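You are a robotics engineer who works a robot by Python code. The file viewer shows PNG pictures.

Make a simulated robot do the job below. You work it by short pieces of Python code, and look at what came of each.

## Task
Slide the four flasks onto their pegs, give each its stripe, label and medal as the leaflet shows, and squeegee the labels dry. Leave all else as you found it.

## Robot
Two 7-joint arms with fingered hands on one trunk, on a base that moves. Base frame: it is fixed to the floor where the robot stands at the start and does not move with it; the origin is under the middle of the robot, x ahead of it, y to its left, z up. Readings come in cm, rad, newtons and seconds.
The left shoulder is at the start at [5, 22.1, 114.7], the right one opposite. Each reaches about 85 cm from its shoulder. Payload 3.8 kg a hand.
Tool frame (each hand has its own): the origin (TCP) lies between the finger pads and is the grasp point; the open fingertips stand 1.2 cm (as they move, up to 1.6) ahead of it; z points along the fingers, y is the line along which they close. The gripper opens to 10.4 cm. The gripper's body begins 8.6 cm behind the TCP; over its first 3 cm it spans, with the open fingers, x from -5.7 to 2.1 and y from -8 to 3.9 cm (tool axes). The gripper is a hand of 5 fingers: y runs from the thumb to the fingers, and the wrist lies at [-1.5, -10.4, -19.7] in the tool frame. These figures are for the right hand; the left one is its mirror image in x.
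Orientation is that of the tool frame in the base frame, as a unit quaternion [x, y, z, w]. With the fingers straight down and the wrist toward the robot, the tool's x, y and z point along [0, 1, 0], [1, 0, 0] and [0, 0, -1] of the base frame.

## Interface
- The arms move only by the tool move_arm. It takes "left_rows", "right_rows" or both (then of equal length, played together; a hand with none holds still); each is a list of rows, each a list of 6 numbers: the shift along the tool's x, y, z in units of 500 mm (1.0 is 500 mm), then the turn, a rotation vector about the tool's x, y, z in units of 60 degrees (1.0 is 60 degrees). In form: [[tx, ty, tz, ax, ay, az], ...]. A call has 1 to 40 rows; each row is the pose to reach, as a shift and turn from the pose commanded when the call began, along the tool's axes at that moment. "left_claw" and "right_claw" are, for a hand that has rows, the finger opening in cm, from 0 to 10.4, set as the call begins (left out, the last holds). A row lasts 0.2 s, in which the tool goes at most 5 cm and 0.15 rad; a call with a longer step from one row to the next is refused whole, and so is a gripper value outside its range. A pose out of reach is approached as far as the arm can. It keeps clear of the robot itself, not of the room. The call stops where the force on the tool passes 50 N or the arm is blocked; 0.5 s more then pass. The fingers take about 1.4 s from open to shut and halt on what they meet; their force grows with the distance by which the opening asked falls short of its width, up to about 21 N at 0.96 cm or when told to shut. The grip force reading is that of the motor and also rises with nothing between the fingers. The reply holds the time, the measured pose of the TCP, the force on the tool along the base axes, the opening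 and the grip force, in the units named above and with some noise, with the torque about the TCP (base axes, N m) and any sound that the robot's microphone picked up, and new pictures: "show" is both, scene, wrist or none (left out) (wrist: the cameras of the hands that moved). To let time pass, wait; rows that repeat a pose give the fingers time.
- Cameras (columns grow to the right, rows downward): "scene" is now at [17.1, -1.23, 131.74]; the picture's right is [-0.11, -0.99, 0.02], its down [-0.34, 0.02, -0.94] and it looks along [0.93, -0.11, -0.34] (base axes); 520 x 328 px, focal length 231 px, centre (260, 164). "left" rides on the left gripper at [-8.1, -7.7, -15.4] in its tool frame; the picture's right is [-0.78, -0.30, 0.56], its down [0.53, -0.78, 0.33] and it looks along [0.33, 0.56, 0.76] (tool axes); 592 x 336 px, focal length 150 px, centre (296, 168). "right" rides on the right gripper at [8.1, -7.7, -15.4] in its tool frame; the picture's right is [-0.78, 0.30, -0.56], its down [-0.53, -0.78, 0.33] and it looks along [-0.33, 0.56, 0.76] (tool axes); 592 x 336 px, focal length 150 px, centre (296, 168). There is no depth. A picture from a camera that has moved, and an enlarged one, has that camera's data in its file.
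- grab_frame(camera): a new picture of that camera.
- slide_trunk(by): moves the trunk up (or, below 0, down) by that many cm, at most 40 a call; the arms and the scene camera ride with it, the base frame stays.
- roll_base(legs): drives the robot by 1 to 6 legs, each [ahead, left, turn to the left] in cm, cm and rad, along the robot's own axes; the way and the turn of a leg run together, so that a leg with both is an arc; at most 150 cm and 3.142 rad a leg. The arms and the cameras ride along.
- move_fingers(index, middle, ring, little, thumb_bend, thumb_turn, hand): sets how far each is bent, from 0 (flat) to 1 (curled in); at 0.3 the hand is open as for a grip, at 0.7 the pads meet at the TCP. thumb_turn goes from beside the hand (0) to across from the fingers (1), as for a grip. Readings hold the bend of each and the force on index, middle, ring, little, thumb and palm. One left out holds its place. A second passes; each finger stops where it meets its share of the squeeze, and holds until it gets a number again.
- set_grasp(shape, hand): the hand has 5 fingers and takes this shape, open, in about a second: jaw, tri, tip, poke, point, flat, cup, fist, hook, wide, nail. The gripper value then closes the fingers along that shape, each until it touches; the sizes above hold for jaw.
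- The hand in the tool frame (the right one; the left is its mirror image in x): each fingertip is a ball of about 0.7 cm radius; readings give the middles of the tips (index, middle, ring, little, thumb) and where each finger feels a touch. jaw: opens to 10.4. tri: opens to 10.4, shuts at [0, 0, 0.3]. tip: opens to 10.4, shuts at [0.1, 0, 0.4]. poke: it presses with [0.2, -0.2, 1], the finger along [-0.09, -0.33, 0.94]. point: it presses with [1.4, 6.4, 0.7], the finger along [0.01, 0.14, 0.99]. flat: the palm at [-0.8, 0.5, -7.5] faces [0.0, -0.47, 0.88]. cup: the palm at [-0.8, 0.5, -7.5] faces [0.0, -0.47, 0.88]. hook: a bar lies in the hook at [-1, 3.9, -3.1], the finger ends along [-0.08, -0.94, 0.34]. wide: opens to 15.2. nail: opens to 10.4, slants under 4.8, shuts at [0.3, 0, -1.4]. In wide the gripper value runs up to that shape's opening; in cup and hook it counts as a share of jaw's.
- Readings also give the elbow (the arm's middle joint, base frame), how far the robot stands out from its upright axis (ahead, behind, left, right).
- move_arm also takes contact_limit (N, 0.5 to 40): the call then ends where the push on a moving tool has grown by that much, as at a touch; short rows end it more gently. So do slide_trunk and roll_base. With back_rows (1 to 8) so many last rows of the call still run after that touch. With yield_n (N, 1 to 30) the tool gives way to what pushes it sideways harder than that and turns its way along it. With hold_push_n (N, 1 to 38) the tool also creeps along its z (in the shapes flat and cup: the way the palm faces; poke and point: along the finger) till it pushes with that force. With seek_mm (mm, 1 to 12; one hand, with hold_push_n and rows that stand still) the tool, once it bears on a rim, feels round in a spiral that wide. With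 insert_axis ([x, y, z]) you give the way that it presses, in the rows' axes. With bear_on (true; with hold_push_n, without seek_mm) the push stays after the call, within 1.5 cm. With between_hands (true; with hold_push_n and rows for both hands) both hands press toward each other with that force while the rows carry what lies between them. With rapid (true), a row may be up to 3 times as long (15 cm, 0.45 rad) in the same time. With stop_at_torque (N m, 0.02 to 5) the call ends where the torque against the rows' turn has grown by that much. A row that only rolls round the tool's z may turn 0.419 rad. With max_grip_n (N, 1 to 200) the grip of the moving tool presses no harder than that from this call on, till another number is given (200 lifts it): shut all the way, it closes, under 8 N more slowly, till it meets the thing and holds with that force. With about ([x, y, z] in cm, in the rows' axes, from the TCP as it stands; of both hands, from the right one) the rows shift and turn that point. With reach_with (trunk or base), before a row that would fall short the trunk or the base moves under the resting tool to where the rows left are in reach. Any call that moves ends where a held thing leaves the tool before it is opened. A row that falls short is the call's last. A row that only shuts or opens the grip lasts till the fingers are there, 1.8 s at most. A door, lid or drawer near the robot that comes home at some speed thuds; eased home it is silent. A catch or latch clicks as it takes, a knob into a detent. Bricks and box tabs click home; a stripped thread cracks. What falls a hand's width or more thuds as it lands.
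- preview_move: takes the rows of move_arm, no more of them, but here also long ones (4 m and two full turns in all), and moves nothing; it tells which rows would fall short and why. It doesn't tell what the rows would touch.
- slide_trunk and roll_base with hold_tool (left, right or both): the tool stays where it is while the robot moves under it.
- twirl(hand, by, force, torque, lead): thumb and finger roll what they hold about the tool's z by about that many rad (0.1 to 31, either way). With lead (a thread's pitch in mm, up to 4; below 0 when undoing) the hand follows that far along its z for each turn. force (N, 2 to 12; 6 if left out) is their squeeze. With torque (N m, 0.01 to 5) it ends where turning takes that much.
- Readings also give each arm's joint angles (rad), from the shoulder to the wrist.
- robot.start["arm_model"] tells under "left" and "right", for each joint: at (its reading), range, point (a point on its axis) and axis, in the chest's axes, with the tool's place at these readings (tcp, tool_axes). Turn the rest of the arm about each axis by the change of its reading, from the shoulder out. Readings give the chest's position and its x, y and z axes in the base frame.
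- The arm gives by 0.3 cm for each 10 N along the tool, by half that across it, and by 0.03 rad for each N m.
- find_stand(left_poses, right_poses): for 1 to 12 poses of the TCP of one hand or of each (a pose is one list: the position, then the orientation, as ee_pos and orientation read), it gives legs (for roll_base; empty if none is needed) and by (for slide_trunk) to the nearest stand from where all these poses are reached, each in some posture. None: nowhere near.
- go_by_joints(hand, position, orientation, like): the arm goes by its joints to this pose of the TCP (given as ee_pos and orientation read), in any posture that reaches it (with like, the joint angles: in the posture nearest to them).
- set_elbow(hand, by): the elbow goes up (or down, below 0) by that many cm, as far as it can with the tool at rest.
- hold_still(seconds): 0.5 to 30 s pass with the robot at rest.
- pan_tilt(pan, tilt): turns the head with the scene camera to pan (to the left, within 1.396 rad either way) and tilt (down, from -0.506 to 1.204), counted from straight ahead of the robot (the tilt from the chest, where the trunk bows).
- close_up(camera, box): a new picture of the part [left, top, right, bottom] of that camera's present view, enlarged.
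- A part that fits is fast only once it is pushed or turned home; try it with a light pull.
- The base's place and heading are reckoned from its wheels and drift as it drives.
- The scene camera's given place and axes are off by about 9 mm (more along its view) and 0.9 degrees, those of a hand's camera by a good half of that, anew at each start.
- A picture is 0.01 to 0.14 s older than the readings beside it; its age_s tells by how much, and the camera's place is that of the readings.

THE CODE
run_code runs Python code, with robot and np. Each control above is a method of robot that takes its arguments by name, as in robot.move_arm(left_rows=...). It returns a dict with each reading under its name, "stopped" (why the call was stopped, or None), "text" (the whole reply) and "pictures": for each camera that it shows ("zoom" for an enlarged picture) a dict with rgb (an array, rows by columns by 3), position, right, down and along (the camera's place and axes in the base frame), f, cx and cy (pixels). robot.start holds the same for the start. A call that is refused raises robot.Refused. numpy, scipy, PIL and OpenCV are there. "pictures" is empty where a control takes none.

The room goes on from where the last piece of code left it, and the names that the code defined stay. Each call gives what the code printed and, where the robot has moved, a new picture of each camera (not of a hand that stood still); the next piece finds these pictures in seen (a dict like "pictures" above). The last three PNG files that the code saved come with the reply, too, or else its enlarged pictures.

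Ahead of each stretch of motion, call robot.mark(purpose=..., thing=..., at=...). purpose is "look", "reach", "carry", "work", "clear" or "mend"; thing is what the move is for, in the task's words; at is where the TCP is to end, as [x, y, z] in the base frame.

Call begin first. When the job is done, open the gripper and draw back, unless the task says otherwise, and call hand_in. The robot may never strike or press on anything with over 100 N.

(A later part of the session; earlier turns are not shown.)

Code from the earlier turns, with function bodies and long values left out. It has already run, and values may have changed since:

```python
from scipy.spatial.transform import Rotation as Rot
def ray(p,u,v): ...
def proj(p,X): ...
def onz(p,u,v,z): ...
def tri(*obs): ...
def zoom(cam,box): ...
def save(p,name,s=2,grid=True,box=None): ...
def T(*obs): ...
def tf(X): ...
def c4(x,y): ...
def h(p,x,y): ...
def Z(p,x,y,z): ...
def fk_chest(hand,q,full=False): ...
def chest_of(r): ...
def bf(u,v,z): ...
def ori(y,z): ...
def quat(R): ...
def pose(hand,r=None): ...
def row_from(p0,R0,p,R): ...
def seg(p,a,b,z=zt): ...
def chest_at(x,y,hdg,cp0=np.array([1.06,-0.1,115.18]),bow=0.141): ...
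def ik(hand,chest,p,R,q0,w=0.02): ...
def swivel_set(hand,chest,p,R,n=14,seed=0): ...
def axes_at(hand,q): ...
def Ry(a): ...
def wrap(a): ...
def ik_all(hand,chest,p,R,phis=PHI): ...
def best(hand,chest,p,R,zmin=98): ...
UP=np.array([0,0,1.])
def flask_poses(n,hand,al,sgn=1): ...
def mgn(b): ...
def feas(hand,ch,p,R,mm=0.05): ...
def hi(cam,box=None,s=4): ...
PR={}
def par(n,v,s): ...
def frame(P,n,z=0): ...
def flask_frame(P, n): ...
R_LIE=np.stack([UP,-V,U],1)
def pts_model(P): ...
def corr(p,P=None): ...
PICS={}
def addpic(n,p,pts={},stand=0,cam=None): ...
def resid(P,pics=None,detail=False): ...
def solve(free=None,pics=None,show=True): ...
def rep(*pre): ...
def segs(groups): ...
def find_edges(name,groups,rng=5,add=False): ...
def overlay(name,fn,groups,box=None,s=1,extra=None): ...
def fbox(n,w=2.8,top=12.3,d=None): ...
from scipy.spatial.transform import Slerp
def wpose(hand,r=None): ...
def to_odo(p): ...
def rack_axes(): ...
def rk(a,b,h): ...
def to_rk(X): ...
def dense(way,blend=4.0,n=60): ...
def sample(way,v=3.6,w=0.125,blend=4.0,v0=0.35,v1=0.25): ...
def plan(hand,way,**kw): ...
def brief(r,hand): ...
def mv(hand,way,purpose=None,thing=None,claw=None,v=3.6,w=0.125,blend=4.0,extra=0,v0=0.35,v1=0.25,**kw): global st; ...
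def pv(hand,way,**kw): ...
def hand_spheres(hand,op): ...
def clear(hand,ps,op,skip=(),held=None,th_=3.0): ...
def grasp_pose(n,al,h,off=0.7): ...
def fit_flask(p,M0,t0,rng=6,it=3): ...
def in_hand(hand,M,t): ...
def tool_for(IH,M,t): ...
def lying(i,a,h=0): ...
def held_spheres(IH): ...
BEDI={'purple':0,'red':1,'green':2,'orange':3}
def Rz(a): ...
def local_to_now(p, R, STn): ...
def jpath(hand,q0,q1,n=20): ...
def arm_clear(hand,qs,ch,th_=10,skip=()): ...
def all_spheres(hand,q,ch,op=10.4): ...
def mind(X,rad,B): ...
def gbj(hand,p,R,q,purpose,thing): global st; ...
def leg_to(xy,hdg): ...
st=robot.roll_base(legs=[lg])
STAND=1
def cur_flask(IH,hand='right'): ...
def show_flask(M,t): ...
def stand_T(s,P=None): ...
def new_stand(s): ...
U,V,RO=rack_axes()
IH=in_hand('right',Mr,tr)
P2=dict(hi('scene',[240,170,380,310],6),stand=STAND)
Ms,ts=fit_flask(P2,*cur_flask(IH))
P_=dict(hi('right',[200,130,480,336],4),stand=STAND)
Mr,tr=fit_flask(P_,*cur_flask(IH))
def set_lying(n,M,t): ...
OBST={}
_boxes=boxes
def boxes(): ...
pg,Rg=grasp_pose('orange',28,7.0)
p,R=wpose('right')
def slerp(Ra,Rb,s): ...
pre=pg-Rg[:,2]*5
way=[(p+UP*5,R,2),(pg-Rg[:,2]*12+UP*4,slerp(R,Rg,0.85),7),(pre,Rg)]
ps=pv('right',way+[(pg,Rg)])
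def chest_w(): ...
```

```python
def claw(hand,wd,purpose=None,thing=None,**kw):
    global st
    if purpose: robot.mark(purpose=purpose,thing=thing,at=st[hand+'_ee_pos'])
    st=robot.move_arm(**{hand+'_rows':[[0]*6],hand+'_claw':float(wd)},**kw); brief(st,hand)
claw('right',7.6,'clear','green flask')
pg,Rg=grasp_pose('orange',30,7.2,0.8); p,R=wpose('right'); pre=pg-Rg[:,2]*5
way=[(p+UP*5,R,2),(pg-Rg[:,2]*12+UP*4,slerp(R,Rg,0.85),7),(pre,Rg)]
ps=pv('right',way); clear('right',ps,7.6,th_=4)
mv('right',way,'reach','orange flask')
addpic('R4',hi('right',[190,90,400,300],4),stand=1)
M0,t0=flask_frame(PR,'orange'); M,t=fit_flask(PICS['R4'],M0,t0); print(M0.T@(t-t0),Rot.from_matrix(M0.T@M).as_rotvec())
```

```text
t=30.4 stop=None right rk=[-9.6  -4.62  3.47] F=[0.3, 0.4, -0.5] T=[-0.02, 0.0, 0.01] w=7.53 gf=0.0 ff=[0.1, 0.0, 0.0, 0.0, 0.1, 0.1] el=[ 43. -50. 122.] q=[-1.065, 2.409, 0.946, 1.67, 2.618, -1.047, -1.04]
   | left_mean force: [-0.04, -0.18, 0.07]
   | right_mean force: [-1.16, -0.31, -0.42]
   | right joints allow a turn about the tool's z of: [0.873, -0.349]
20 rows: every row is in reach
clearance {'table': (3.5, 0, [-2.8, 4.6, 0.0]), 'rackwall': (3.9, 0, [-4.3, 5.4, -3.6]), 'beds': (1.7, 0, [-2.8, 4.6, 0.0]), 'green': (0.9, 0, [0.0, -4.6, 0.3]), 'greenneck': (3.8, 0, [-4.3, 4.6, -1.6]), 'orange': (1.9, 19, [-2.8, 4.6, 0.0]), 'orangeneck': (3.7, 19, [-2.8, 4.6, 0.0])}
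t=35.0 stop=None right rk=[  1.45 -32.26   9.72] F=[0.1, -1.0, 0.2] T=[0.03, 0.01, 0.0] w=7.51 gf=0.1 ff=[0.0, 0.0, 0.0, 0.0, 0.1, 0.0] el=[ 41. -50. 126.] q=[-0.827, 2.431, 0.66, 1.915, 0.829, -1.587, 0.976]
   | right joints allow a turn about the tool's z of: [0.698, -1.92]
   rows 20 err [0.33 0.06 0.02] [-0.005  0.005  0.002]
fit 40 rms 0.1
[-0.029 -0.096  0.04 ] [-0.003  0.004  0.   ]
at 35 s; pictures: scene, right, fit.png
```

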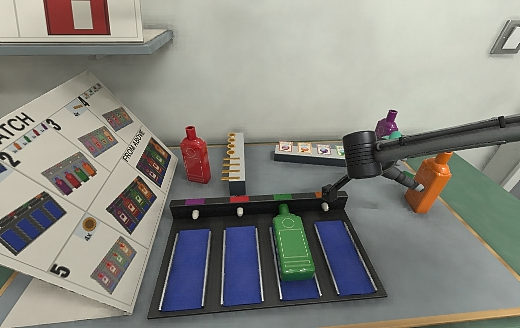

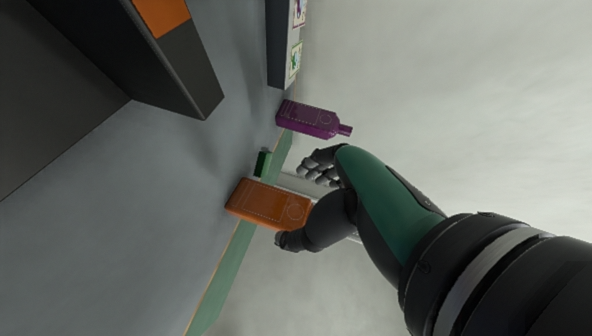

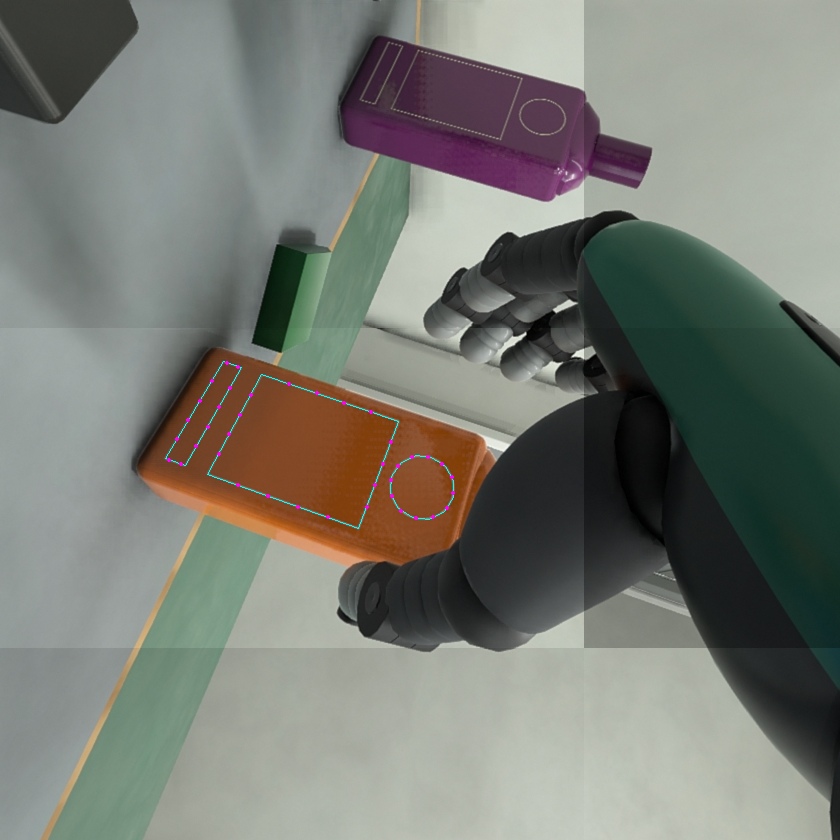

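```python
print(find_edges('R4',['orange','purple'],4)); PICS['R4']['esig']=1.5
HSQ=hi('right',[245,140,285,190],6); HSQ['stand']=1
def take(n,pg,Rg):
    global IH
    mv('right',[(pg,Rg)],'reach',n+' flask',v=2.0)
    claw('right',0)
    P_=dict(hi('right',[220,140,340,250],5),stand=STAND); M0,t0=flask_frame(PR,n); M,t=fit_flask(P_,M0,t0); print(M0.T@(t-t0),Rot.from_matrix(M0.T@M).as_rotvec()); IH=in_hand('right',M,t)
take('orange',pg,Rg)
p,R=wpose('right'); ph,Rh=tool_for(IH,*lying(3,-2.6,1.0))
way=[(p+UP*5-Rg[:,2]*1,R,2),(ph+UP*9-V*6,slerp(R,Rh,0.75),7),(ph+UP*5,Rh,2),(ph,Rh)]
ps=pv('right',way); clear('right',ps,5.6,skip=['orange'],held=held_spheres(IH),th_=4)
pv('right',way+[tool_for(IH,*lying(3,-2.6,-0.2)),tool_for(IH,*lying(3,0.3,-0.2))]); print(feas('right',chest_w(),*tool_for(IH,*lying(3,0,0))))
```

```text
72
t=36.6 stop=None right rk=[  0.5  -36.69   7.23] F=[0.4, -0.2, -0.3] T=[0.02, 0.02, 0.0] w=7.51 gf=0.1 ff=[0.0, 0.0, 0.0, 0.0, 0.0, 0.1] el=[ 39. -53. 125.] q=[-0.819, 2.33, 0.565, 1.941, 0.723, -1.52, 0.988]
   | right joints allow a turn about the tool's z of: [0.873, -2.094]
   rows 5 err [-0.08 -0.07  0.03] [-0.005  0.005  0.002]
t=38.3 stop=None right rk=[  0.46 -36.69   7.25] F=[0.2, 0.4, 0.6] T=[-0.04, 0.08, 0.05] w=5.02 gf=21.2 ff=[10.0, 6.3, 3.0, 1.2, 20.3, 0.1] el=[ 39. -53. 125.] q=[-0.819, 2.33, 0.565, 1.941, 0.724, -1.52, 0.986]
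   | left_mean force: [-0.07, -0.09, -0.01]
   | right_mean force: [0.28, 0.08, 0.17]
   | right_touch: [[0.54, 2.98, 0.39], [-1.04, 2.93, 0.43], [-2.77, 2.86, 0.02], [-4.25, 2.78, -1.21], [0.0, -2.8, 0.25]]
   | right joints allow a turn about the tool's z of: [0.873, -2.094]
fit 27 rms 0.07
[-0.01   0.109  0.072] [-0.035  0.005 -0.006]
22 rows: every row is in reach
clearance {'table': (1.4, 0, [4.8, -1.3, 3.6]), 'rackwall': (2.2, 20, [-7.1, -0.6, -3.3]), 'beds': (0.4, 21, [4.7, 1.3, 3.5]), 'green': (1.0, 21, [-2.8, 4.4, -2.0]), 'greenneck': (3.9, 21, [-4.3, 4.4, -3.6])}
24 rows: every row is in reach
k0 [-140,-140] best 0.05@-140 q=[ 2.2 -0.3  2.5  1.4 -2.  -1.8 -2.1] el=[ 47. -25. 125.]
     k0 [50,120] best 0.48@95 q=[ 1.7  0.9 -1.7  1.4  2.4 -1.5 -1. ] el=[ 42. -54. 113.]
     k1 [-140,-140] best 0.05@-140 q=[ 2.2 -0.3  2.5  1.4  1.1  1.8  1. ] el=[ 47. -25. 125.]
     k1 [50,125] best 0.56@105 q=[ 1.9  0.9 -2.   1.4 -0.6  1.5  2.1] el=[ 42. -53. 116.]
     k2 [120,120] best 0.08@120 q=[-1.1  2.4  0.8  1.4  2.8 -1.4 -1.2] el=[ 43. -51. 121.]
     k3 [120,130] best 0.14@125 q=[-1.   2.4  0.7  1.4 -0.3  1.4  1.9] el=[ 43. -51. 122.]
at 38 s; pictures: scene, right, fit.png
```

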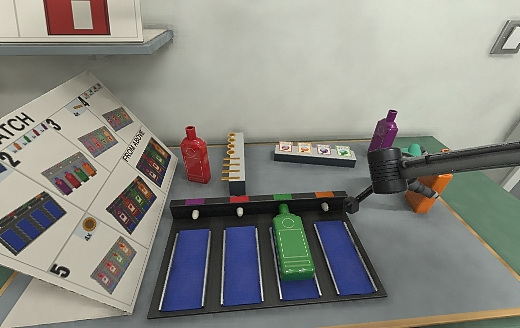

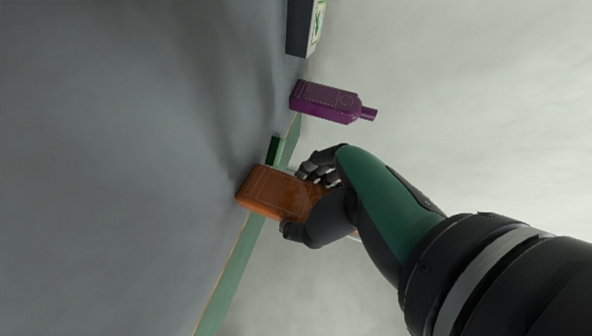

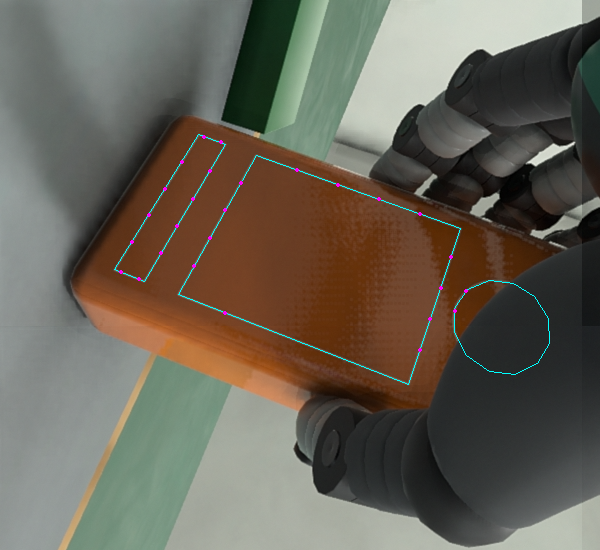

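```python
def refit():
    global IH
    P_=dict(hi('right',[220,140,340,250],5),stand=STAND); M,t=fit_flask(P_,*cur_flask(IH)); show_flask(M,t); IH=in_hand('right',M,t); return M,t
mv('right',way,'carry','orange flask')
refit()
P2=dict(hi('scene',[280,170,420,310],6),stand=STAND); Ms,ts=fit_flask(P2,*cur_flask(IH)); show_flask(Ms,ts)
pv('right',[tool_for(IH,*lying(3,-2.6,-0.2)),tool_for(IH,*lying(3,0.3,-0.2))]);
```

```text
t=43.8 stop=None right rk=[-11.18 -13.81   4.53] F=[-0.2, -0.6, -1.8] T=[0.0, -0.03, -0.01] w=4.82 gf=21.1 ff=[9.8, 6.2, 2.7, 1.8, 20.3, 0.0] el=[ 40. -54. 120.] q=[-1.086, 2.253, 0.93, 1.571, 2.642, -1.354, -1.121]
   | right_touch: [[0.64, 3.03, 0.33], [-1.05, 2.95, 0.38], [-2.66, 2.92, 0.02], [-4.18, 2.79, -1.22], [-0.1, -2.86, 0.34]]
   | right joints allow a turn about the tool's z of: [2.793, -0.698]
   rows 22 err [-0.03  0.16 -0.05] [ 0.009 -0.007 -0.005]
fit 33 rms 0.16
flask bottom [-18.38 -13.92   3.62] mouth [ -2.65 -13.89   3.85] rot(deg) about U,V,Z [ 0.9 -0.8  0.1]
fit 40 rms 0.1
flask bottom [-18.26 -13.84   3.65] mouth [ -2.53 -13.87   3.84] rot(deg) about U,V,Z [ 0.8 -0.7 -0.1]
3 rows: every row is in reach
at 44 s; pictures: scene, right, fit.png
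```

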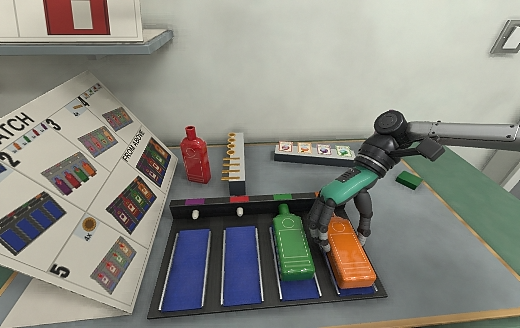

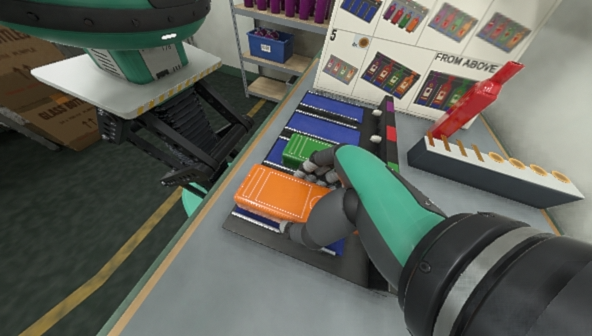

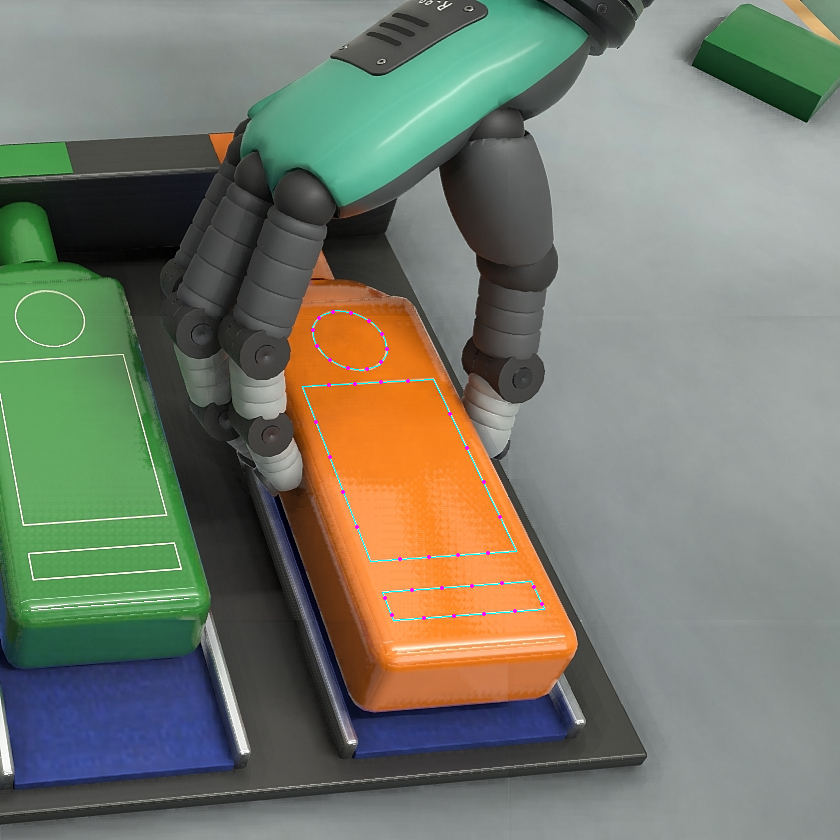

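```python
def seat(n):
    i=BEDI[n]
    mv('right',[tool_for(IH,*lying(i,-2.5,-0.1))],'carry',n+' flask',v=0.6,v0=0.7,v1=0.5,contact_limit=6)
    M,t=cur_flask(IH); show_flask(M,t); m=to_rk(t+M[:,2]*PR['f.H'])
    assert abs(m[1]-(1.5-i)*PR['r.pitch'])<0.22 and abs(m[2]-2.8)<0.2
    p,R=wpose('right'); pt,Rt=tool_for(IH,*lying(i,0.3,-0.1))
    mv('right',[(pt,Rt)],'work',n+' flask onto its peg',v=0.4,v0=1,v1=0.5,contact_limit=8)
    M,t=refit(); set_lying(n,M,t)
seat('orange')
```

```text
t=45.2 stop=stopped in row 3 (right hand): the force on the tool changed by as much as was asked; the commanded pose now lies on the row's line, as far along as the tool got right rk=[-10.98 -14.04   4.15] F=[0.6, -0.2, 0.1] T=[0.06, 0.01, 0.0] w=4.84 gf=21.2 ff=[10.2, 5.8, 2.4, 1.5, 19.8, 0.1] el=[ 41. -53. 120.] q=[-1.1, 2.267, 0.927, 1.55, 2.646, -1.365, -1.119]
   | right_touch: [[0.46, 3.0, 0.39], [-1.16, 2.85, 0.34], [-2.72, 2.8, -0.01], [-4.17, 2.75, -1.21], [0.04, -2.9, 0.31]]
   | right joints allow a turn about the tool's z of: [2.793, -0.698]
   | stopped in row 3 (right hand): the force on the tool changed by as much as was asked; the commanded pose now lies on the row's line, as far along as the tool got
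   rows 3 err [0.04 0.07 0.56] [0.006 0.006 0.003]
flask bottom [-18.19 -14.17   3.37] mouth [ -2.46 -14.12   3.32] rot(deg) about U,V,Z [0.4 0.2 0.2]
Traceback (most recent call last):
  File "code55", line 10, in <module>
    seat('orange')
    ~~~~^^^^^^^^^^
  File "code55", line 6, in seat
    assert abs(m[1]-(1.5-i)*PR['r.pitch'])<0.22 and abs(m[2]-2.8)<0.2
           ^^^^^^^^^^^^^^^^^^^^^^^^^^^^^^^^^^^^^^^^^^^^^^^^^^^^^^^^^^
AssertionError
at 45 s; pictures: scene, right
```

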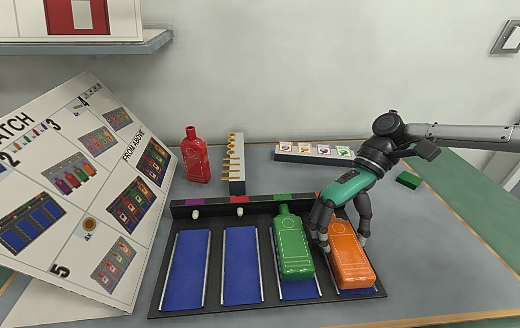

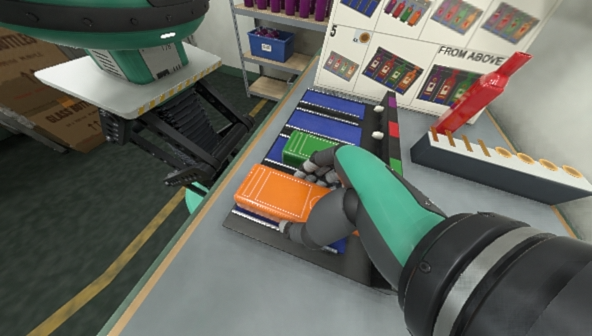

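```python
M,t=refit()
addpic('S7',hi('scene',[260,185,400,310],6),stand=1); Ms,ts=fit_flask(PICS['S7'],*cur_flask(IH)); show_flask(Ms,ts)
Mg,tg=fit_flask(PICS['S7'],*OBST['green']); show_flask(Mg,tg)
def rails(i):
    D=pts_model(PR); return [(D[f'rBL{i}'],D[f'rFL{i}']),(D[f'rBR{i}'],D[f'rFR{i}']),(D[f'bFL{i}'],D[f'bFR{i}'])]
overlay('S7','a.png',['t2','t3'],s=1.6,extra=rails(2)+rails(3))
addpic('R5',hi('right',[210,90,410,280],6),stand=1); overlay('R5','b.png',['t0','t1','t2','b0','b1'],extra=rails(2)+rails(3)+rails(1))
```

```text
fit 33 rms 0.16
flask bottom [-18.21 -13.94   3.35] mouth [ -2.48 -14.1    3.42] rot(deg) about U,V,Z [ 0.1 -0.3 -0.6]
fit 40 rms 0.1
flask bottom [-18.25 -13.92   3.33] mouth [ -2.52 -14.11   3.35] rot(deg) about U,V,Z [ 0.1 -0.1 -0.7]
fit 40 rms 0.1
flask bottom [-15.84  -4.7    2.71] mouth [-0.11 -4.83  2.74] rot(deg) about U,V,Z [-0.2 -0.1 -0.5]
at 45 s; pictures: fit.png, a.png, b.png
```

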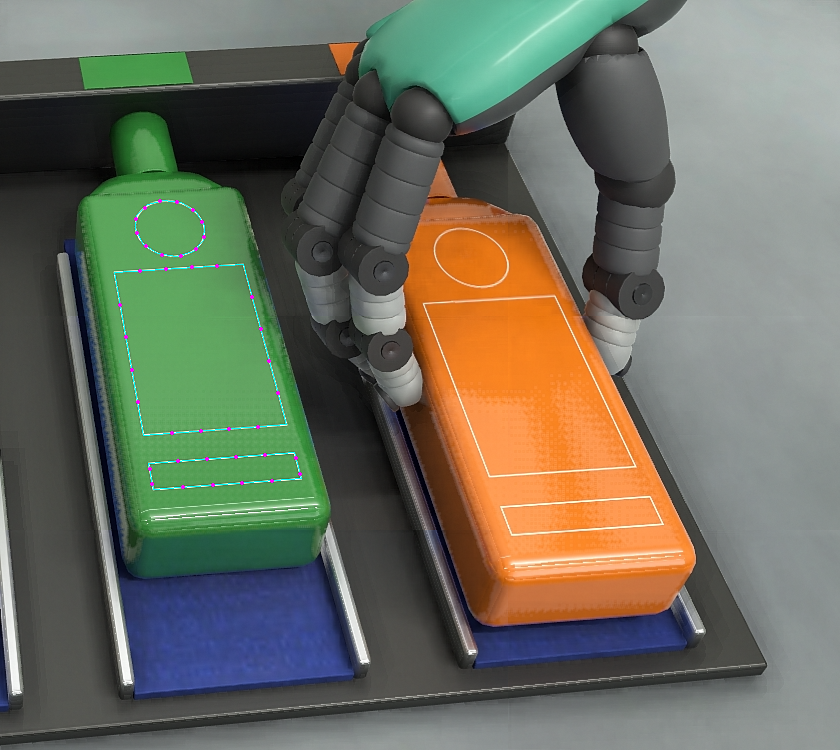

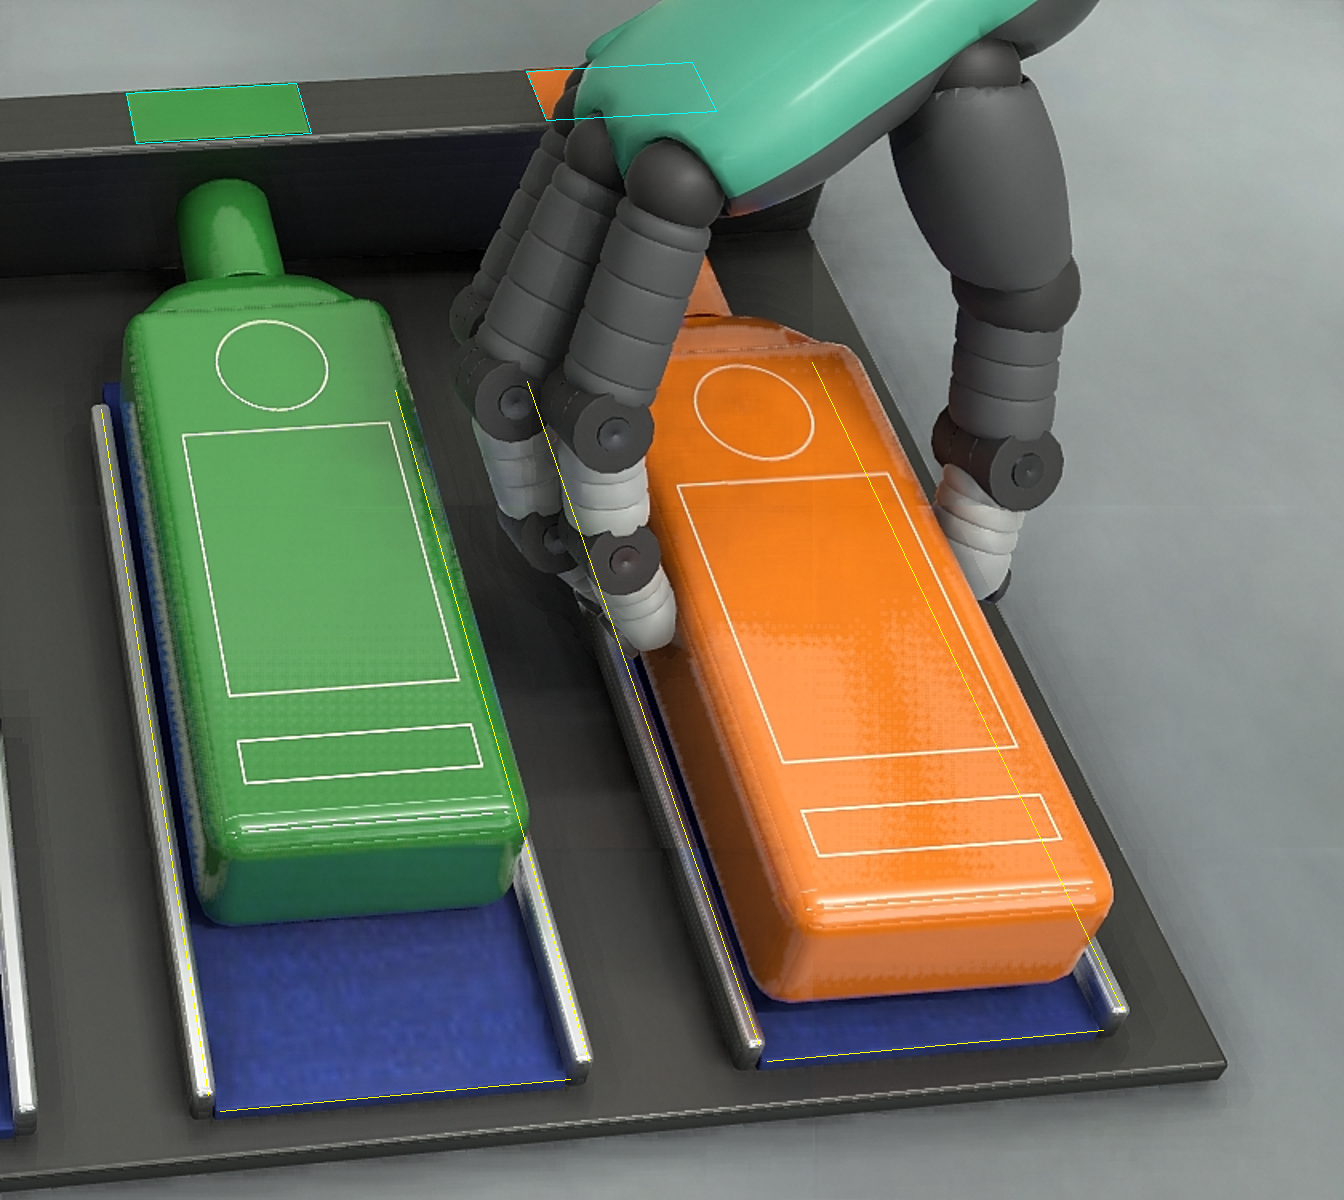

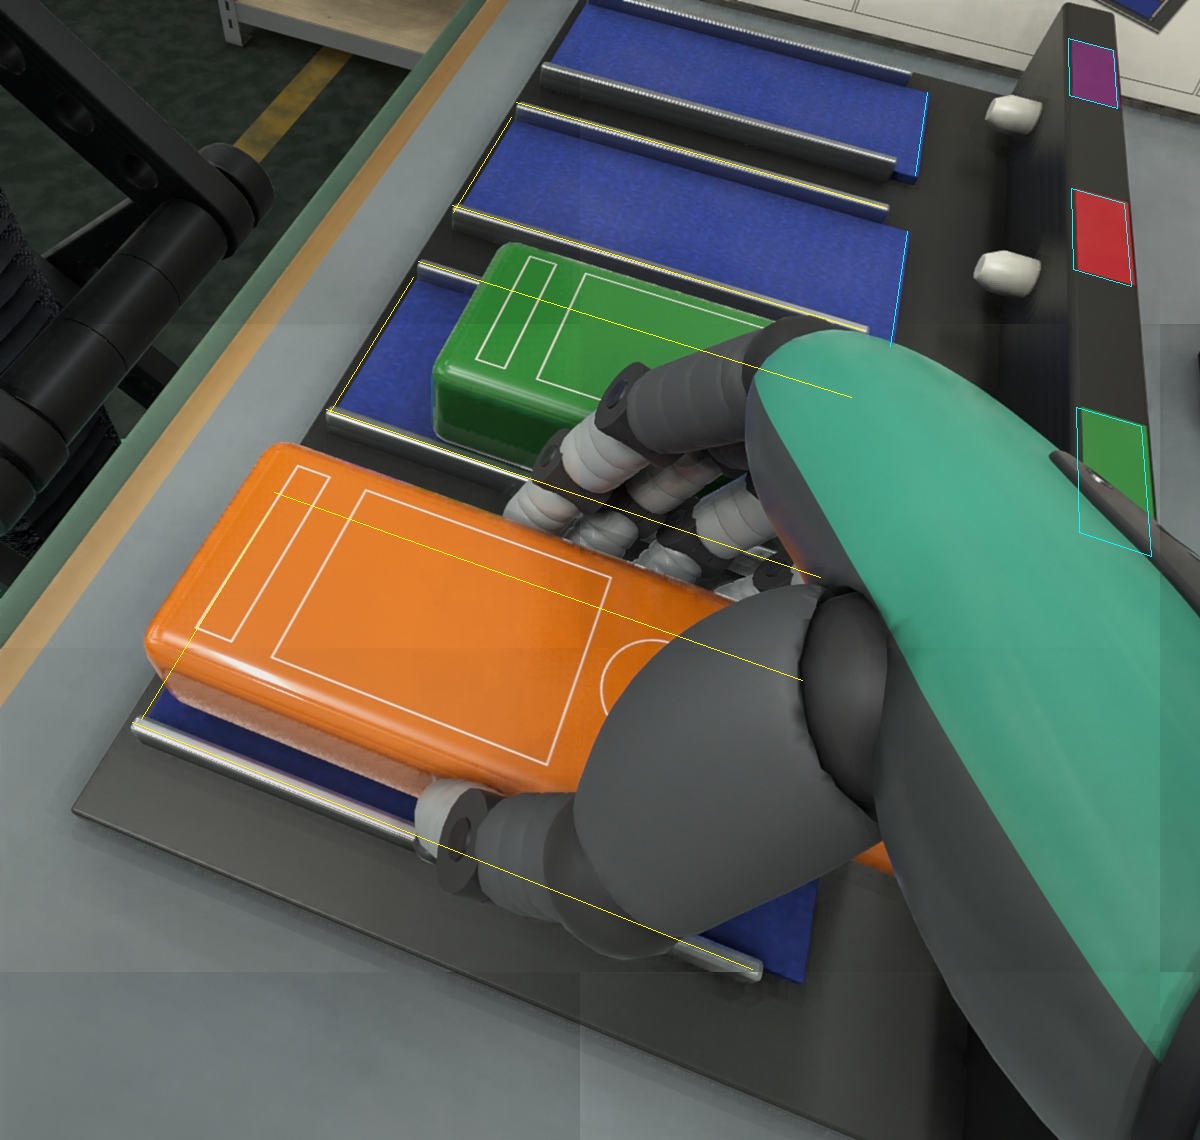

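```python
mv('right',[tool_for(IH,*lying(3,-2.5,0.65))],'mend','orange flask',v=0.3,v0=1,v1=1)
refit()
seat('orange')
```

```text
t=45.7 stop=None right rk=[-11.04 -14.37   4.22] F=[-0.4, -0.4, -1.3] T=[0.05, -0.01, 0.04] w=4.83 gf=21.3 ff=[10.2, 5.8, 2.4, 1.3, 19.5, 0.0] el=[ 40. -54. 120.] q=[-1.094, 2.271, 0.925, 1.548, 2.641, -1.375, -1.119]
   | right_touch: [[0.51, 3.0, 0.47], [-1.09, 2.91, 0.37], [-2.7, 2.8, -0.03], [-4.27, 2.64, -1.21], [0.08, -2.91, 0.34]]
   | right joints allow a turn about the tool's z of: [2.793, -0.524]
   rows 1 err [-0.05 -0.13 -0.09] [-0.007 -0.007 -0.002]
fit 33 rms 0.16
flask bottom [-18.27 -14.16   3.45] mouth [ -2.54 -14.27   3.46] rot(deg) about U,V,Z [-0.9 -0.  -0.4]
t=46.9 stop=stopped in row 2 (right hand): the force on the tool changed by as much as was asked; the commanded pose now lies on the row's line, as far along as the tool got right rk=[-11.01 -14.2    3.83] F=[-0.3, 0.2, -2.5] T=[0.01, 0.0, -0.02] w=4.84 gf=20.8 ff=[10.4, 6.4, 2.6, 1.7, 20.4, 0.0] el=[ 41. -53. 120.] q=[-1.115, 2.274, 0.93, 1.536, 2.648, -1.374, -1.147]
   | right_touch: [[0.5, 3.05, 0.41], [-1.12, 2.95, 0.44], [-2.71, 2.86, 0.11], [-4.15, 2.68, -1.27], [-0.04, -2.87, 0.3]]
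   | right joints allow a turn about the tool's z of: [2.793, -0.524]
   | stopped in row 2 (right hand): the force on the tool changed by as much as was asked; the commanded pose now lies on the row's line, as far along as the tool got
   rows 2 err [-0.01  0.19  0.28] [0.006 0.001 0.002]
flask bottom [-18.24 -14.04   3.06] mouth [ -2.51 -14.01   3.08] rot(deg) about U,V,Z [ 0.4 -0.1  0.1]
Traceback (most recent call last):
  File "code57", line 4, in <module>
    seat('orange')
    ~~~~^^^^^^^^^^
  File "code55", line 6, in seat
    assert abs(m[1]-(1.5-i)*PR['r.pitch'])<0.22 and abs(m[2]-2.8)<0.2
           ^^^^^^^^^^^^^^^^^^^^^^^^^^^^^^^^^^^^^^^^^^^^^^^^^^^^^^^^^^
AssertionError
at 47 s; pictures: scene, right, fit.png
```

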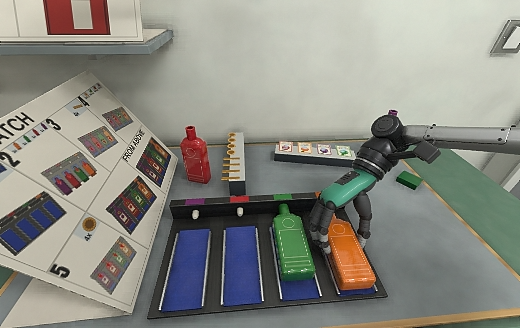

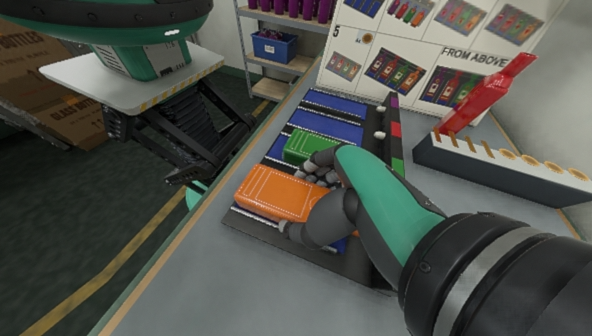

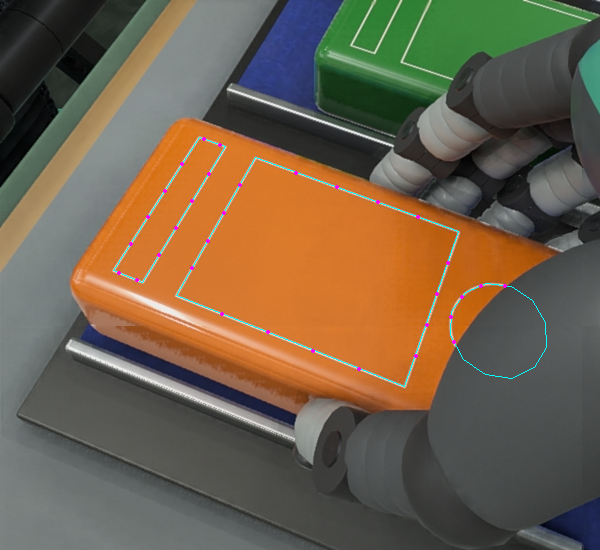

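```python
M,t=refit(); p,R=wpose('right'); c=to_rk(t+M[:,2]*10)
mv('right',[(p+V*(-1.5*PR['r.pitch']-c[1])*0.7+UP*(2.72-c[2]),R)],'carry','orange flask',v=0.15,v0=1,v1=1,contact_limit=6)
refit()
```

```text
fit 33 rms 0.16
flask bottom [-18.19 -14.09   2.77] mouth [ -2.46 -14.21   2.99] rot(deg) about U,V,Z [-0.  -0.8 -0.4]
t=47.6 stop=None right rk=[-11.08 -14.29   3.7 ] F=[0.9, 1.3, 1.2] T=[0.16, -0.02, -0.04] w=4.84 gf=20.8 ff=[10.2, 6.5, 6.2, 1.9, 20.8, 0.1] el=[ 41. -53. 119.] q=[-1.117, 2.272, 0.93, 1.534, 2.648, -1.372, -1.148]
   | right_touch: [[0.58, 3.01, 0.39], [-1.07, 2.86, 0.36], [-2.95, 3.12, 0.32], [-4.21, 2.74, -1.26], [-0.13, -2.88, 0.36]]
   | right joints allow a turn about the tool's z of: [2.793, -0.524]
   rows 2 err [-0.07 -0.06  0.06] [ 0.002 -0.004 -0.003]
fit 33 rms 0.15
flask bottom [-18.14 -14.16   2.83] mouth [ -2.41 -14.11   3.02] rot(deg) about U,V,Z [ 0.4 -0.7  0.2]
at 48 s; pictures: scene, fit.png
```

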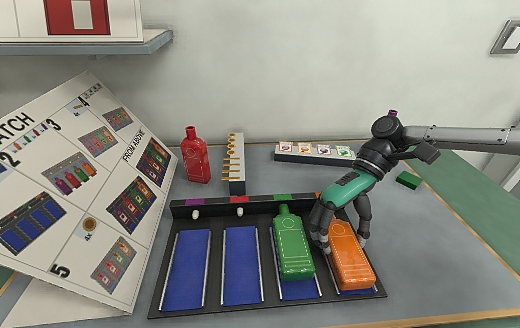

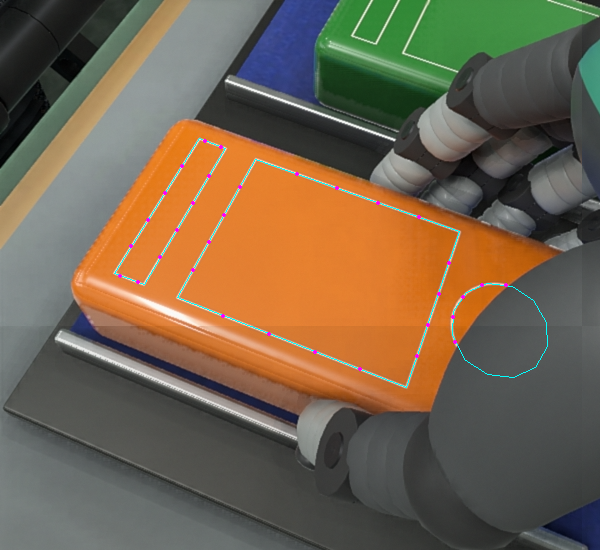

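```python
p,R=wpose('right')
mv('right',[(p+U*2.75+UP*0.0-V*0.03,R)],'work','orange flask onto its peg',v=0.35,v0=1,v1=0.5,contact_limit=8)
M,t=refit(); set_lying('orange',M,t)
```

```text
t=50.2 stop=stopped in row 9 (right hand): the force on the tool changed by as much as was asked; the commanded pose now lies on the row's line, as far along as the tool got right rk=[ -8.72 -14.36   3.61] F=[-3.4, 0.1, 1.5] T=[0.14, 0.03, 0.03] w=4.84 gf=21.2 ff=[10.7, 6.4, 6.0, 1.8, 20.7, 0.0] el=[ 43. -52. 119.] q=[-1.162, 2.347, 0.951, 1.4, 2.679, -1.424, -1.183]
   | right_touch: [[0.53, 2.92, 0.42], [-1.08, 2.92, 0.38], [-2.85, 3.17, 0.38], [-4.19, 2.71, -1.28], [-0.04, -2.79, 0.31]]
   | right joints allow a turn about the tool's z of: [2.618, -0.349]
   | stopped in row 9 (right hand): the force on the tool changed by as much as was asked; the commanded pose now lies on the row's line, as far along as the tool got
   rows 9 err [-0.39 -0.04 -0.09] [-0.003  0.008  0.002]
fit 33 rms 0.16
flask bottom [-15.86 -14.32   2.75] mouth [ -0.13 -14.25   2.8 ] rot(deg) about U,V,Z [ 0.4 -0.2  0.2]
at 50 s; pictures: scene, right, fit.png
```

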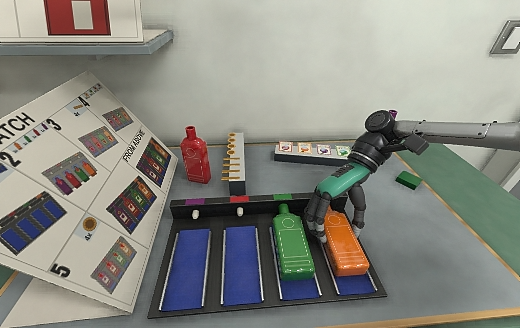

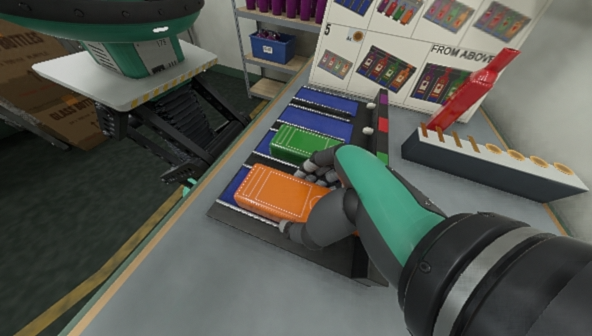

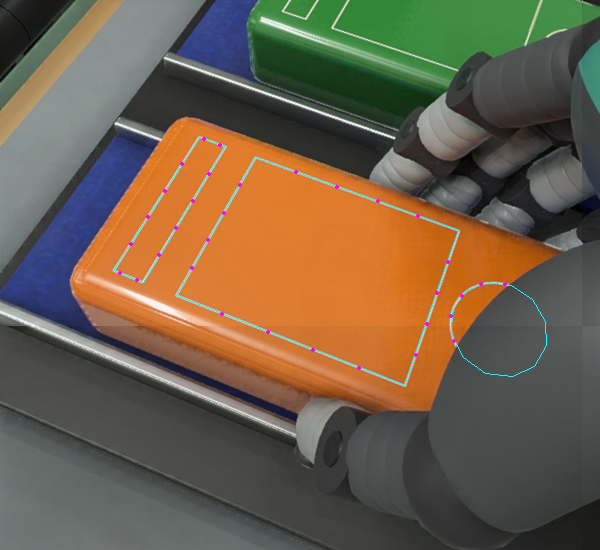

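```python
pg,Rg=grasp_pose('red',28,7.3,1.05); p,R=wpose('right'); pre=pg-Rg[:,2]*5; print(to_rk(pg))
way=[(p+UP*6,R,3),(pg-Rg[:,2]*12+UP*3,slerp(R,Rg,0.85),7),(pre,Rg)]
ps=pv('right',way); clear('right',ps,6.8,th_=4); clear('right',sample([(pre,Rg),(pg,Rg)]),7.6,th_=5)
pv('right',way+[(pg,Rg)]); print(feas('right',chest_w(),pg,Rg))
```

```text
[12.83  15.773  7.3  ]
17 rows: right hand would fall short: row 10, 11, 12, 13, 14, 15, 16, 17 (row 10: joint 1, 2 at its end (1 is at the shoulder); short by 2.2 cm and 0.087 rad; another posture of the arm reaches the last pose; with reach_with the robot looks for a place from which the rows are in reach)
clearance {'table': (3.2, 0, [-2.8, 4.2, 0.0]), 'rackwall': (2.6, 0, [-4.3, 5.0, -3.6]), 'beds': (1.4, 0, [-2.8, 4.2, 0.0]), 'green': (1.2, 0, [-2.8, 5.0, -2.0]), 'greenneck': (3.2, 0, [-4.3, 5.0, -3.6]), 'orange': (0.5, 0, [-1.1, 4.2, 0.4]), 'orangeneck': (2.9, 0, [-4.3, 4.2, -1.6]), 'leaflet': (3.2, 16, [0.6, 5.4, -3.6]), 'red': (2.1, 16, [-2.8, 4.2, 0.0]), 'redneck': (3.7, 16, [-2.8, 4.2, 0.0])}
clearance {'beds': (2.6, 2, [8.6, -8.3, -16.4]), 'stripes': (2.2, 2, [0.0, -4.6, 0.3]), 'red': (0.9, 1, [0.0, -4.6, 0.3]), 'redneck': (2.8, 1, [-4.3, 4.6, -1.6]), 'leaflet': (2.9, 0, [0.6, 5.8, -3.6]), 'table': (4.4, 2, [8.6, -8.3, -16.4]), 'rackwall': (4.7, 2, [0.2, -6.0, -10.3])}
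19 rows: right hand would fall short: row 10, 11, 12, 13, 14, 15, 16, 17, 18, 19 (row 10: joint 1, 2 at its end (1 is at the shoulder); short by 1.2 cm and 0.035 rad; another posture of the arm reaches the last pose; with reach_with the robot looks for a place from which the rows are in reach)
k0 [5,160] best 0.57@90 q=[ 1.5  0.2 -1.6  1.5  0.2 -0.9  0.1] el=[ 50. -35. 109.]
     k1 [105,160] best 0.21@145 q=[ 2.1 -0.1 -2.3  1.5 -2.7  0.7 -2.3] el=[ 48. -28. 124.]
at 50 s; pictures: scene
```

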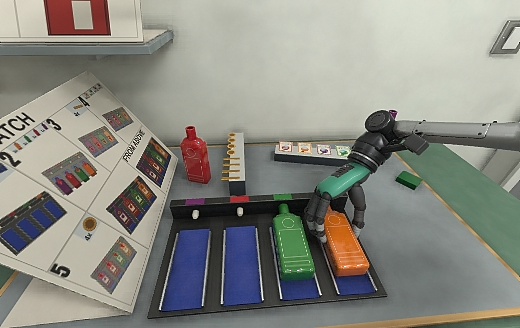

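```python
chw=chest_w(); qc=np.array(st['right_joint angles']); out=[]; B=boxes()
def jinfo(hand,q0,q1,op=7):
    P=np.array([p for p,R in jpath(hand,q0,q1,14)]); d=P[-1]-P[0]; L=np.linalg.norm(d); d/=L
    s=np.clip((P-P[0])@d,0,L); dev=np.linalg.norm(P-P[0]-np.outer(s,d),axis=1).max(); dip=min(P[0,2],P[-1,2])-P[:,2].min()
    cl=min(mind(*all_spheres(hand,q0+(q1-q0)*s,chest_w(),op),B) for s in np.linspace(0,1,14))
    return round(dev,1),round(dip,1),round(cl,1)
for up,bk,rt in ((8,0,0),(14,0,0),(10,6,0),(10,10,6)):
  q0,e=ik('right',chw,p+UP*up-U*bk-V*rt,R,qc)
  for back,u2,sl in ((6,1,1),(12,4,1),(18,3,1),(18,3,0.7)):
    pe=pg-Rg[:,2]*back+UP*u2; Re=slerp(R,Rg,sl)
    for sw in (70,90,110,130):
        s=ik_all('right',chw,pe,Re,np.radians([sw]))
        if s is None or s[1][0,0]<0.2: continue
        out.append((*jinfo('right',q0,s[0][0,0]),up,bk,rt,back,u2,sl,sw,round(e,2)))
for o in sorted(out)[:15]: print(*o)
```

```text
12.1 5.4 2.8 10 10 6 18 3 0.7 130 0.0
13.6 7.9 0.3 10 10 6 18 3 0.7 110 0.0
14.1 10.6 -1.1 10 10 6 18 3 1 130 0.0
15.8 10.9 -1.1 10 10 6 18 3 0.7 90 0.0
16.3 13.2 -1.1 10 10 6 12 4 1 130 0.0
16.7 4.9 2.4 10 6 0 18 3 0.7 130 0.0
17.1 14.0 -1.3 10 10 6 18 3 1 110 0.0
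18.1 7.7 -0.5 10 6 0 18 3 0.7 110 0.0
18.4 14.6 -1.3 10 10 6 18 3 0.7 70 0.0
18.5 11.0 -1.1 10 6 0 18 3 1 130 0.0
19.0 15.8 -1.3 10 10 6 12 4 1 110 0.0
19.7 11.2 -0.9 10 6 0 18 3 0.7 90 0.0
20.1 16.2 -2.2 10 10 6 6 1 1 130 0.0
20.2 13.5 -1.1 10 6 0 12 4 1 130 0.0
20.3 17.7 -1.3 10 10 6 18 3 1 90 0.0
at 50 s; pictures: none, as the robot has not moved
```

```python
for uu,vv,zz_ in ((64,-38,106),(62,-42,106),(60,-36,104),(58,-40,104),(62,-46,108)):
    pv1=bf(uu,vv,zz_); w1=[(p+UP*6,R,3),(pv1,Rg,5)]
    print((uu,vv,zz_),end=' '); ps=pv('right',w1+[(pg-Rg[:,2]*12+UP*3,Rg,6),(pre,Rg)])
    q0=qc.copy()
    for pp,RR in sample([(p,R)]+w1): q0,e=ik('right',chw,pp,RR,q0)
    print('   q',q0.round(2),round(e,2),feas('right',chw,pv1,Rg).replace('\n','')[:400])
    for back,u2 in ((6,1),(12,3)):
        for sw in (70,90,110):
            s=ik_all('right',chw,pg-Rg[:,2]*back+UP*u2,Rg,np.radians([sw])); print('   ',back,sw,jinfo('right',q0,s[0][0,0]),end='')
    print()
```

```text
(64, -38, 106) 30 rows: right hand would fall short: row 17 (row 17: joint 4 at its end (1 is at the shoulder); short by 3.7 cm and 0.0 rad; another posture of the arm reaches the last pose; with reach_with the robot looks for a place from which the rows are in reach)
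   q [-0.64  1.33  0.91  2.49  1.02 -0.69 -0.68] 0.0 
    6 70 (np.float64(16.2), np.float64(8.4), -1.3)    6 90 (np.float64(13.2), np.float64(5.8), -0.6)    6 110 (np.float64(10.4), np.float64(3.3), 0.3)    12 70 (np.float64(14.8), np.float64(10.7), -0.6)    12 90 (np.float64(11.7), np.float64(7.7), 0.6)    12 110 (np.float64(8.9), np.float64(4.9), 2.8)
(62, -42, 106) 31 rows: right hand would fall short: row 16, 17, 18, 19, 20, 21 (row 16: joint 4 at its end (1 is at the shoulder); short by 2.0 cm and 0.035 rad; another posture of the arm reaches the last pose; with reach_with the robot looks for a place from which the rows are in reach)
   q [-0.66  1.12  0.99  2.49  1.24 -0.74 -1.  ] 0.0 
    6 70 (np.float64(15.0), np.float64(8.0), -1.2)    6 90 (np.float64(11.6), np.float64(4.9), -0.2)    6 110 (np.float64(8.7), np.float64(2.1), 0.8)    12 70 (np.float64(14.1), np.float64(10.4), -1.0)    12 90 (np.float64(10.7), np.float64(7.0), 0.4)    12 110 (np.float64(7.8), np.float64(4.1), 1.3)
(60, -36, 104) 30 rows: right hand would fall short: row 14, 15, 16, 17, 18, 19, 20, 21 (row 14: joint 4 at its end (1 is at the shoulder); short by 0.4 cm and 0.087 rad; another posture of the arm reaches the last pose; with reach_with the robot looks for a place from which the rows are in reach)
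   q [-0.66  1.27  0.91  2.51  1.19 -0.7  -0.84] 3.08 
    6 70 (np.float64(15.2), np.float64(8.8), -1.3)    6 90 (np.float64(12.1), np.float64(6.1), -1.1)    6 110 (np.float64(9.2), np.float64(3.5), -0.5)    12 70 (np.float64(13.9), np.float64(11.1), -1.0)    12 90 (np.float64(10.8), np.float64(8.1), 0.1)    12 110 (np.float64(8.0), np.float64(5.3), 2.3)
(58, -40, 104) 31 rows: right hand would fall short: row 14, 15, 16, 17, 18, 19, 20, 21, 22, 23, 24, 25 (row 14: joint 4 at its end (1 is at the shoulder); short by 0.8 cm and 0.122 rad; another posture of the arm reaches the last pose; with reach_with the robot looks for a place from which the rows are in reach)
   q [-0.64  1.01  0.97  2.51  1.42 -0.8  -1.2 ] 2.9 
    6 70 (np.float64(13.2), np.float64(7.7), -1.1)    6 90 (np.float64(9.7), np.float64(4.5), -0.8)    6 110 (np.float64(6.9), np.float64(1.8), 0.6)    12 70 (np.float64(12.6), np.float64(10.2), -1.3)    12 90 (np.float64(9.2), np.float64(6.9), -0.1)    12 110 (np.float64(6.4), np.float64(4.2), 0.6)
(62, -46, 108) 32 rows: right hand would fall short: row 18, 19, 20 (row 18: joint 4 at its end (1 is at the shoulder); short by 3.5 cm and 0.0 rad; another posture of the arm reaches the last pose; with reach_with the robot looks for a place from which the rows are in reach)
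   q [-0.61  1.08  1.07  2.4   1.45 -0.82 -1.2 ] 0.0 k0 [-160,-155] best 0.10@-155 q=[ 2.8 -0.3  2.3  2.4 -1.2 -1.4  2.7] el=[ 35. -26. 139.]     k0 [-20,70] best 0.11@-15 q=[ 0.6  0.1  0.7  2.4  0.9 -1.9 -1.7] el=[ 35. -38.  89.]     k1 [-160,-155] best 0.10@-155 q=[ 2.8 -0.3  2.3  2.4  1.9  1.4 -0.4] el=[ 35. -26. 139.]     k1 [-20,70] best 0.11@-15 q=[ 0.6  0.1  0.7  2.4 -2.3  1.9  1.5] el=[ 35. -38.  89.]     k2 [50,130] best 0.11@50 q=[ 2.8  2.
    6 70 (np.float64(15.7), np.float64(7.9), -1.0)    6 90 (np.float64(12.2), np.float64(4.5), 0.1)    6 110 (np.float64(9.2), np.float64(1.5), 1.1)    12 70 (np.float64(15.1), np.float64(10.3), -1.1)    12 90 (np.float64(11.5), np.float64(6.6), 0.3)    12 110 (np.float64(8.4), np.float64(3.4), 1.2)
at 50 s; pictures: scene
```

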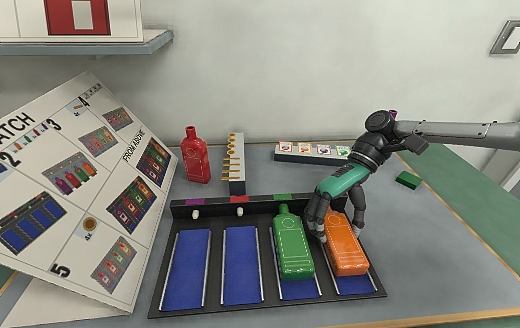

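```python
look=pg-Rg[:,2]*9+UP*2.5
for uu,vv,zz_,s_ in ((66,-26,104,0.8),(66,-30,105,0.9),(68,-34,106,1),(66,-34,106,0.85),(68,-38,106,1),(67,-38,106,0.9)):
    way=[(p+UP*6,R,3),(bf(uu,vv,zz_),slerp(R,Rg,s_),6),(look,Rg)]
    print((uu,vv,zz_,s_),end=' '); ps=pv('right',way+[(pg,Rg)]); clear('right',ps[3:-5],7.6,th_=3)
```

```text
(66, -26, 104, 0.8) 24 rows: right hand would fall short: row 17, 18, 19, 20, 21, 22, 23, 24 (row 17: joint 1, 2 at its end (1 is at the shoulder); short by 1.2 cm and 0.017 rad; another posture of the arm reaches the last pose; with reach_with the robot looks for a place from which the rows are in reach)
clearance {}
(66, -30, 105, 0.9) 27 rows: right hand would fall short: row 20, 21, 22, 23, 24, 25, 26, 27 (row 20: joint 1, 2 at its end (1 is at the shoulder); short by 2.1 cm and 0.017 rad; another posture of the arm reaches the last pose; with reach_with the robot looks for a place from which the rows are in reach)
clearance {}
(68, -34, 106, 1) 29 rows: right hand would fall short: row 22, 23, 24, 25, 26, 27, 28, 29 (row 22: joint 1, 2 at its end (1 is at the shoulder); short by 2.0 cm and 0.0 rad; another posture of the arm reaches the last pose; with reach_with the robot looks for a place from which the rows are in reach)
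clearance {}
(66, -34, 106, 0.85) 27 rows: right hand would fall short: row 20, 21, 22, 23, 24, 25, 26, 27 (row 20: joint 1, 2 at its end (1 is at the shoulder); short by 1.5 cm and 0.017 rad; another posture of the arm reaches the last pose; with reach_with the robot looks for a place from which the rows are in reach)
clearance {}
(68, -38, 106, 1) 30 rows: right hand would fall short: row 23, 24, 25, 26, 27, 28, 29, 30 (row 23: joint 1, 2 at its end (1 is at the shoulder); short by 2.1 cm and 0.0 rad; another posture of the arm reaches the last pose; with reach_with the robot looks for a place from which the rows are in reach)
clearance {}
(67, -38, 106, 0.9) 29 rows: right hand would fall short: row 22, 23, 24, 25, 26, 27, 28, 29 (row 22: joint 1, 2 at its end (1 is at the shoulder); short by 1.9 cm and 0.0 rad; another posture of the arm reaches the last pose; with reach_with the robot looks for a place from which the rows are in reach)
clearance {}
at 50 s; pictures: scene
```

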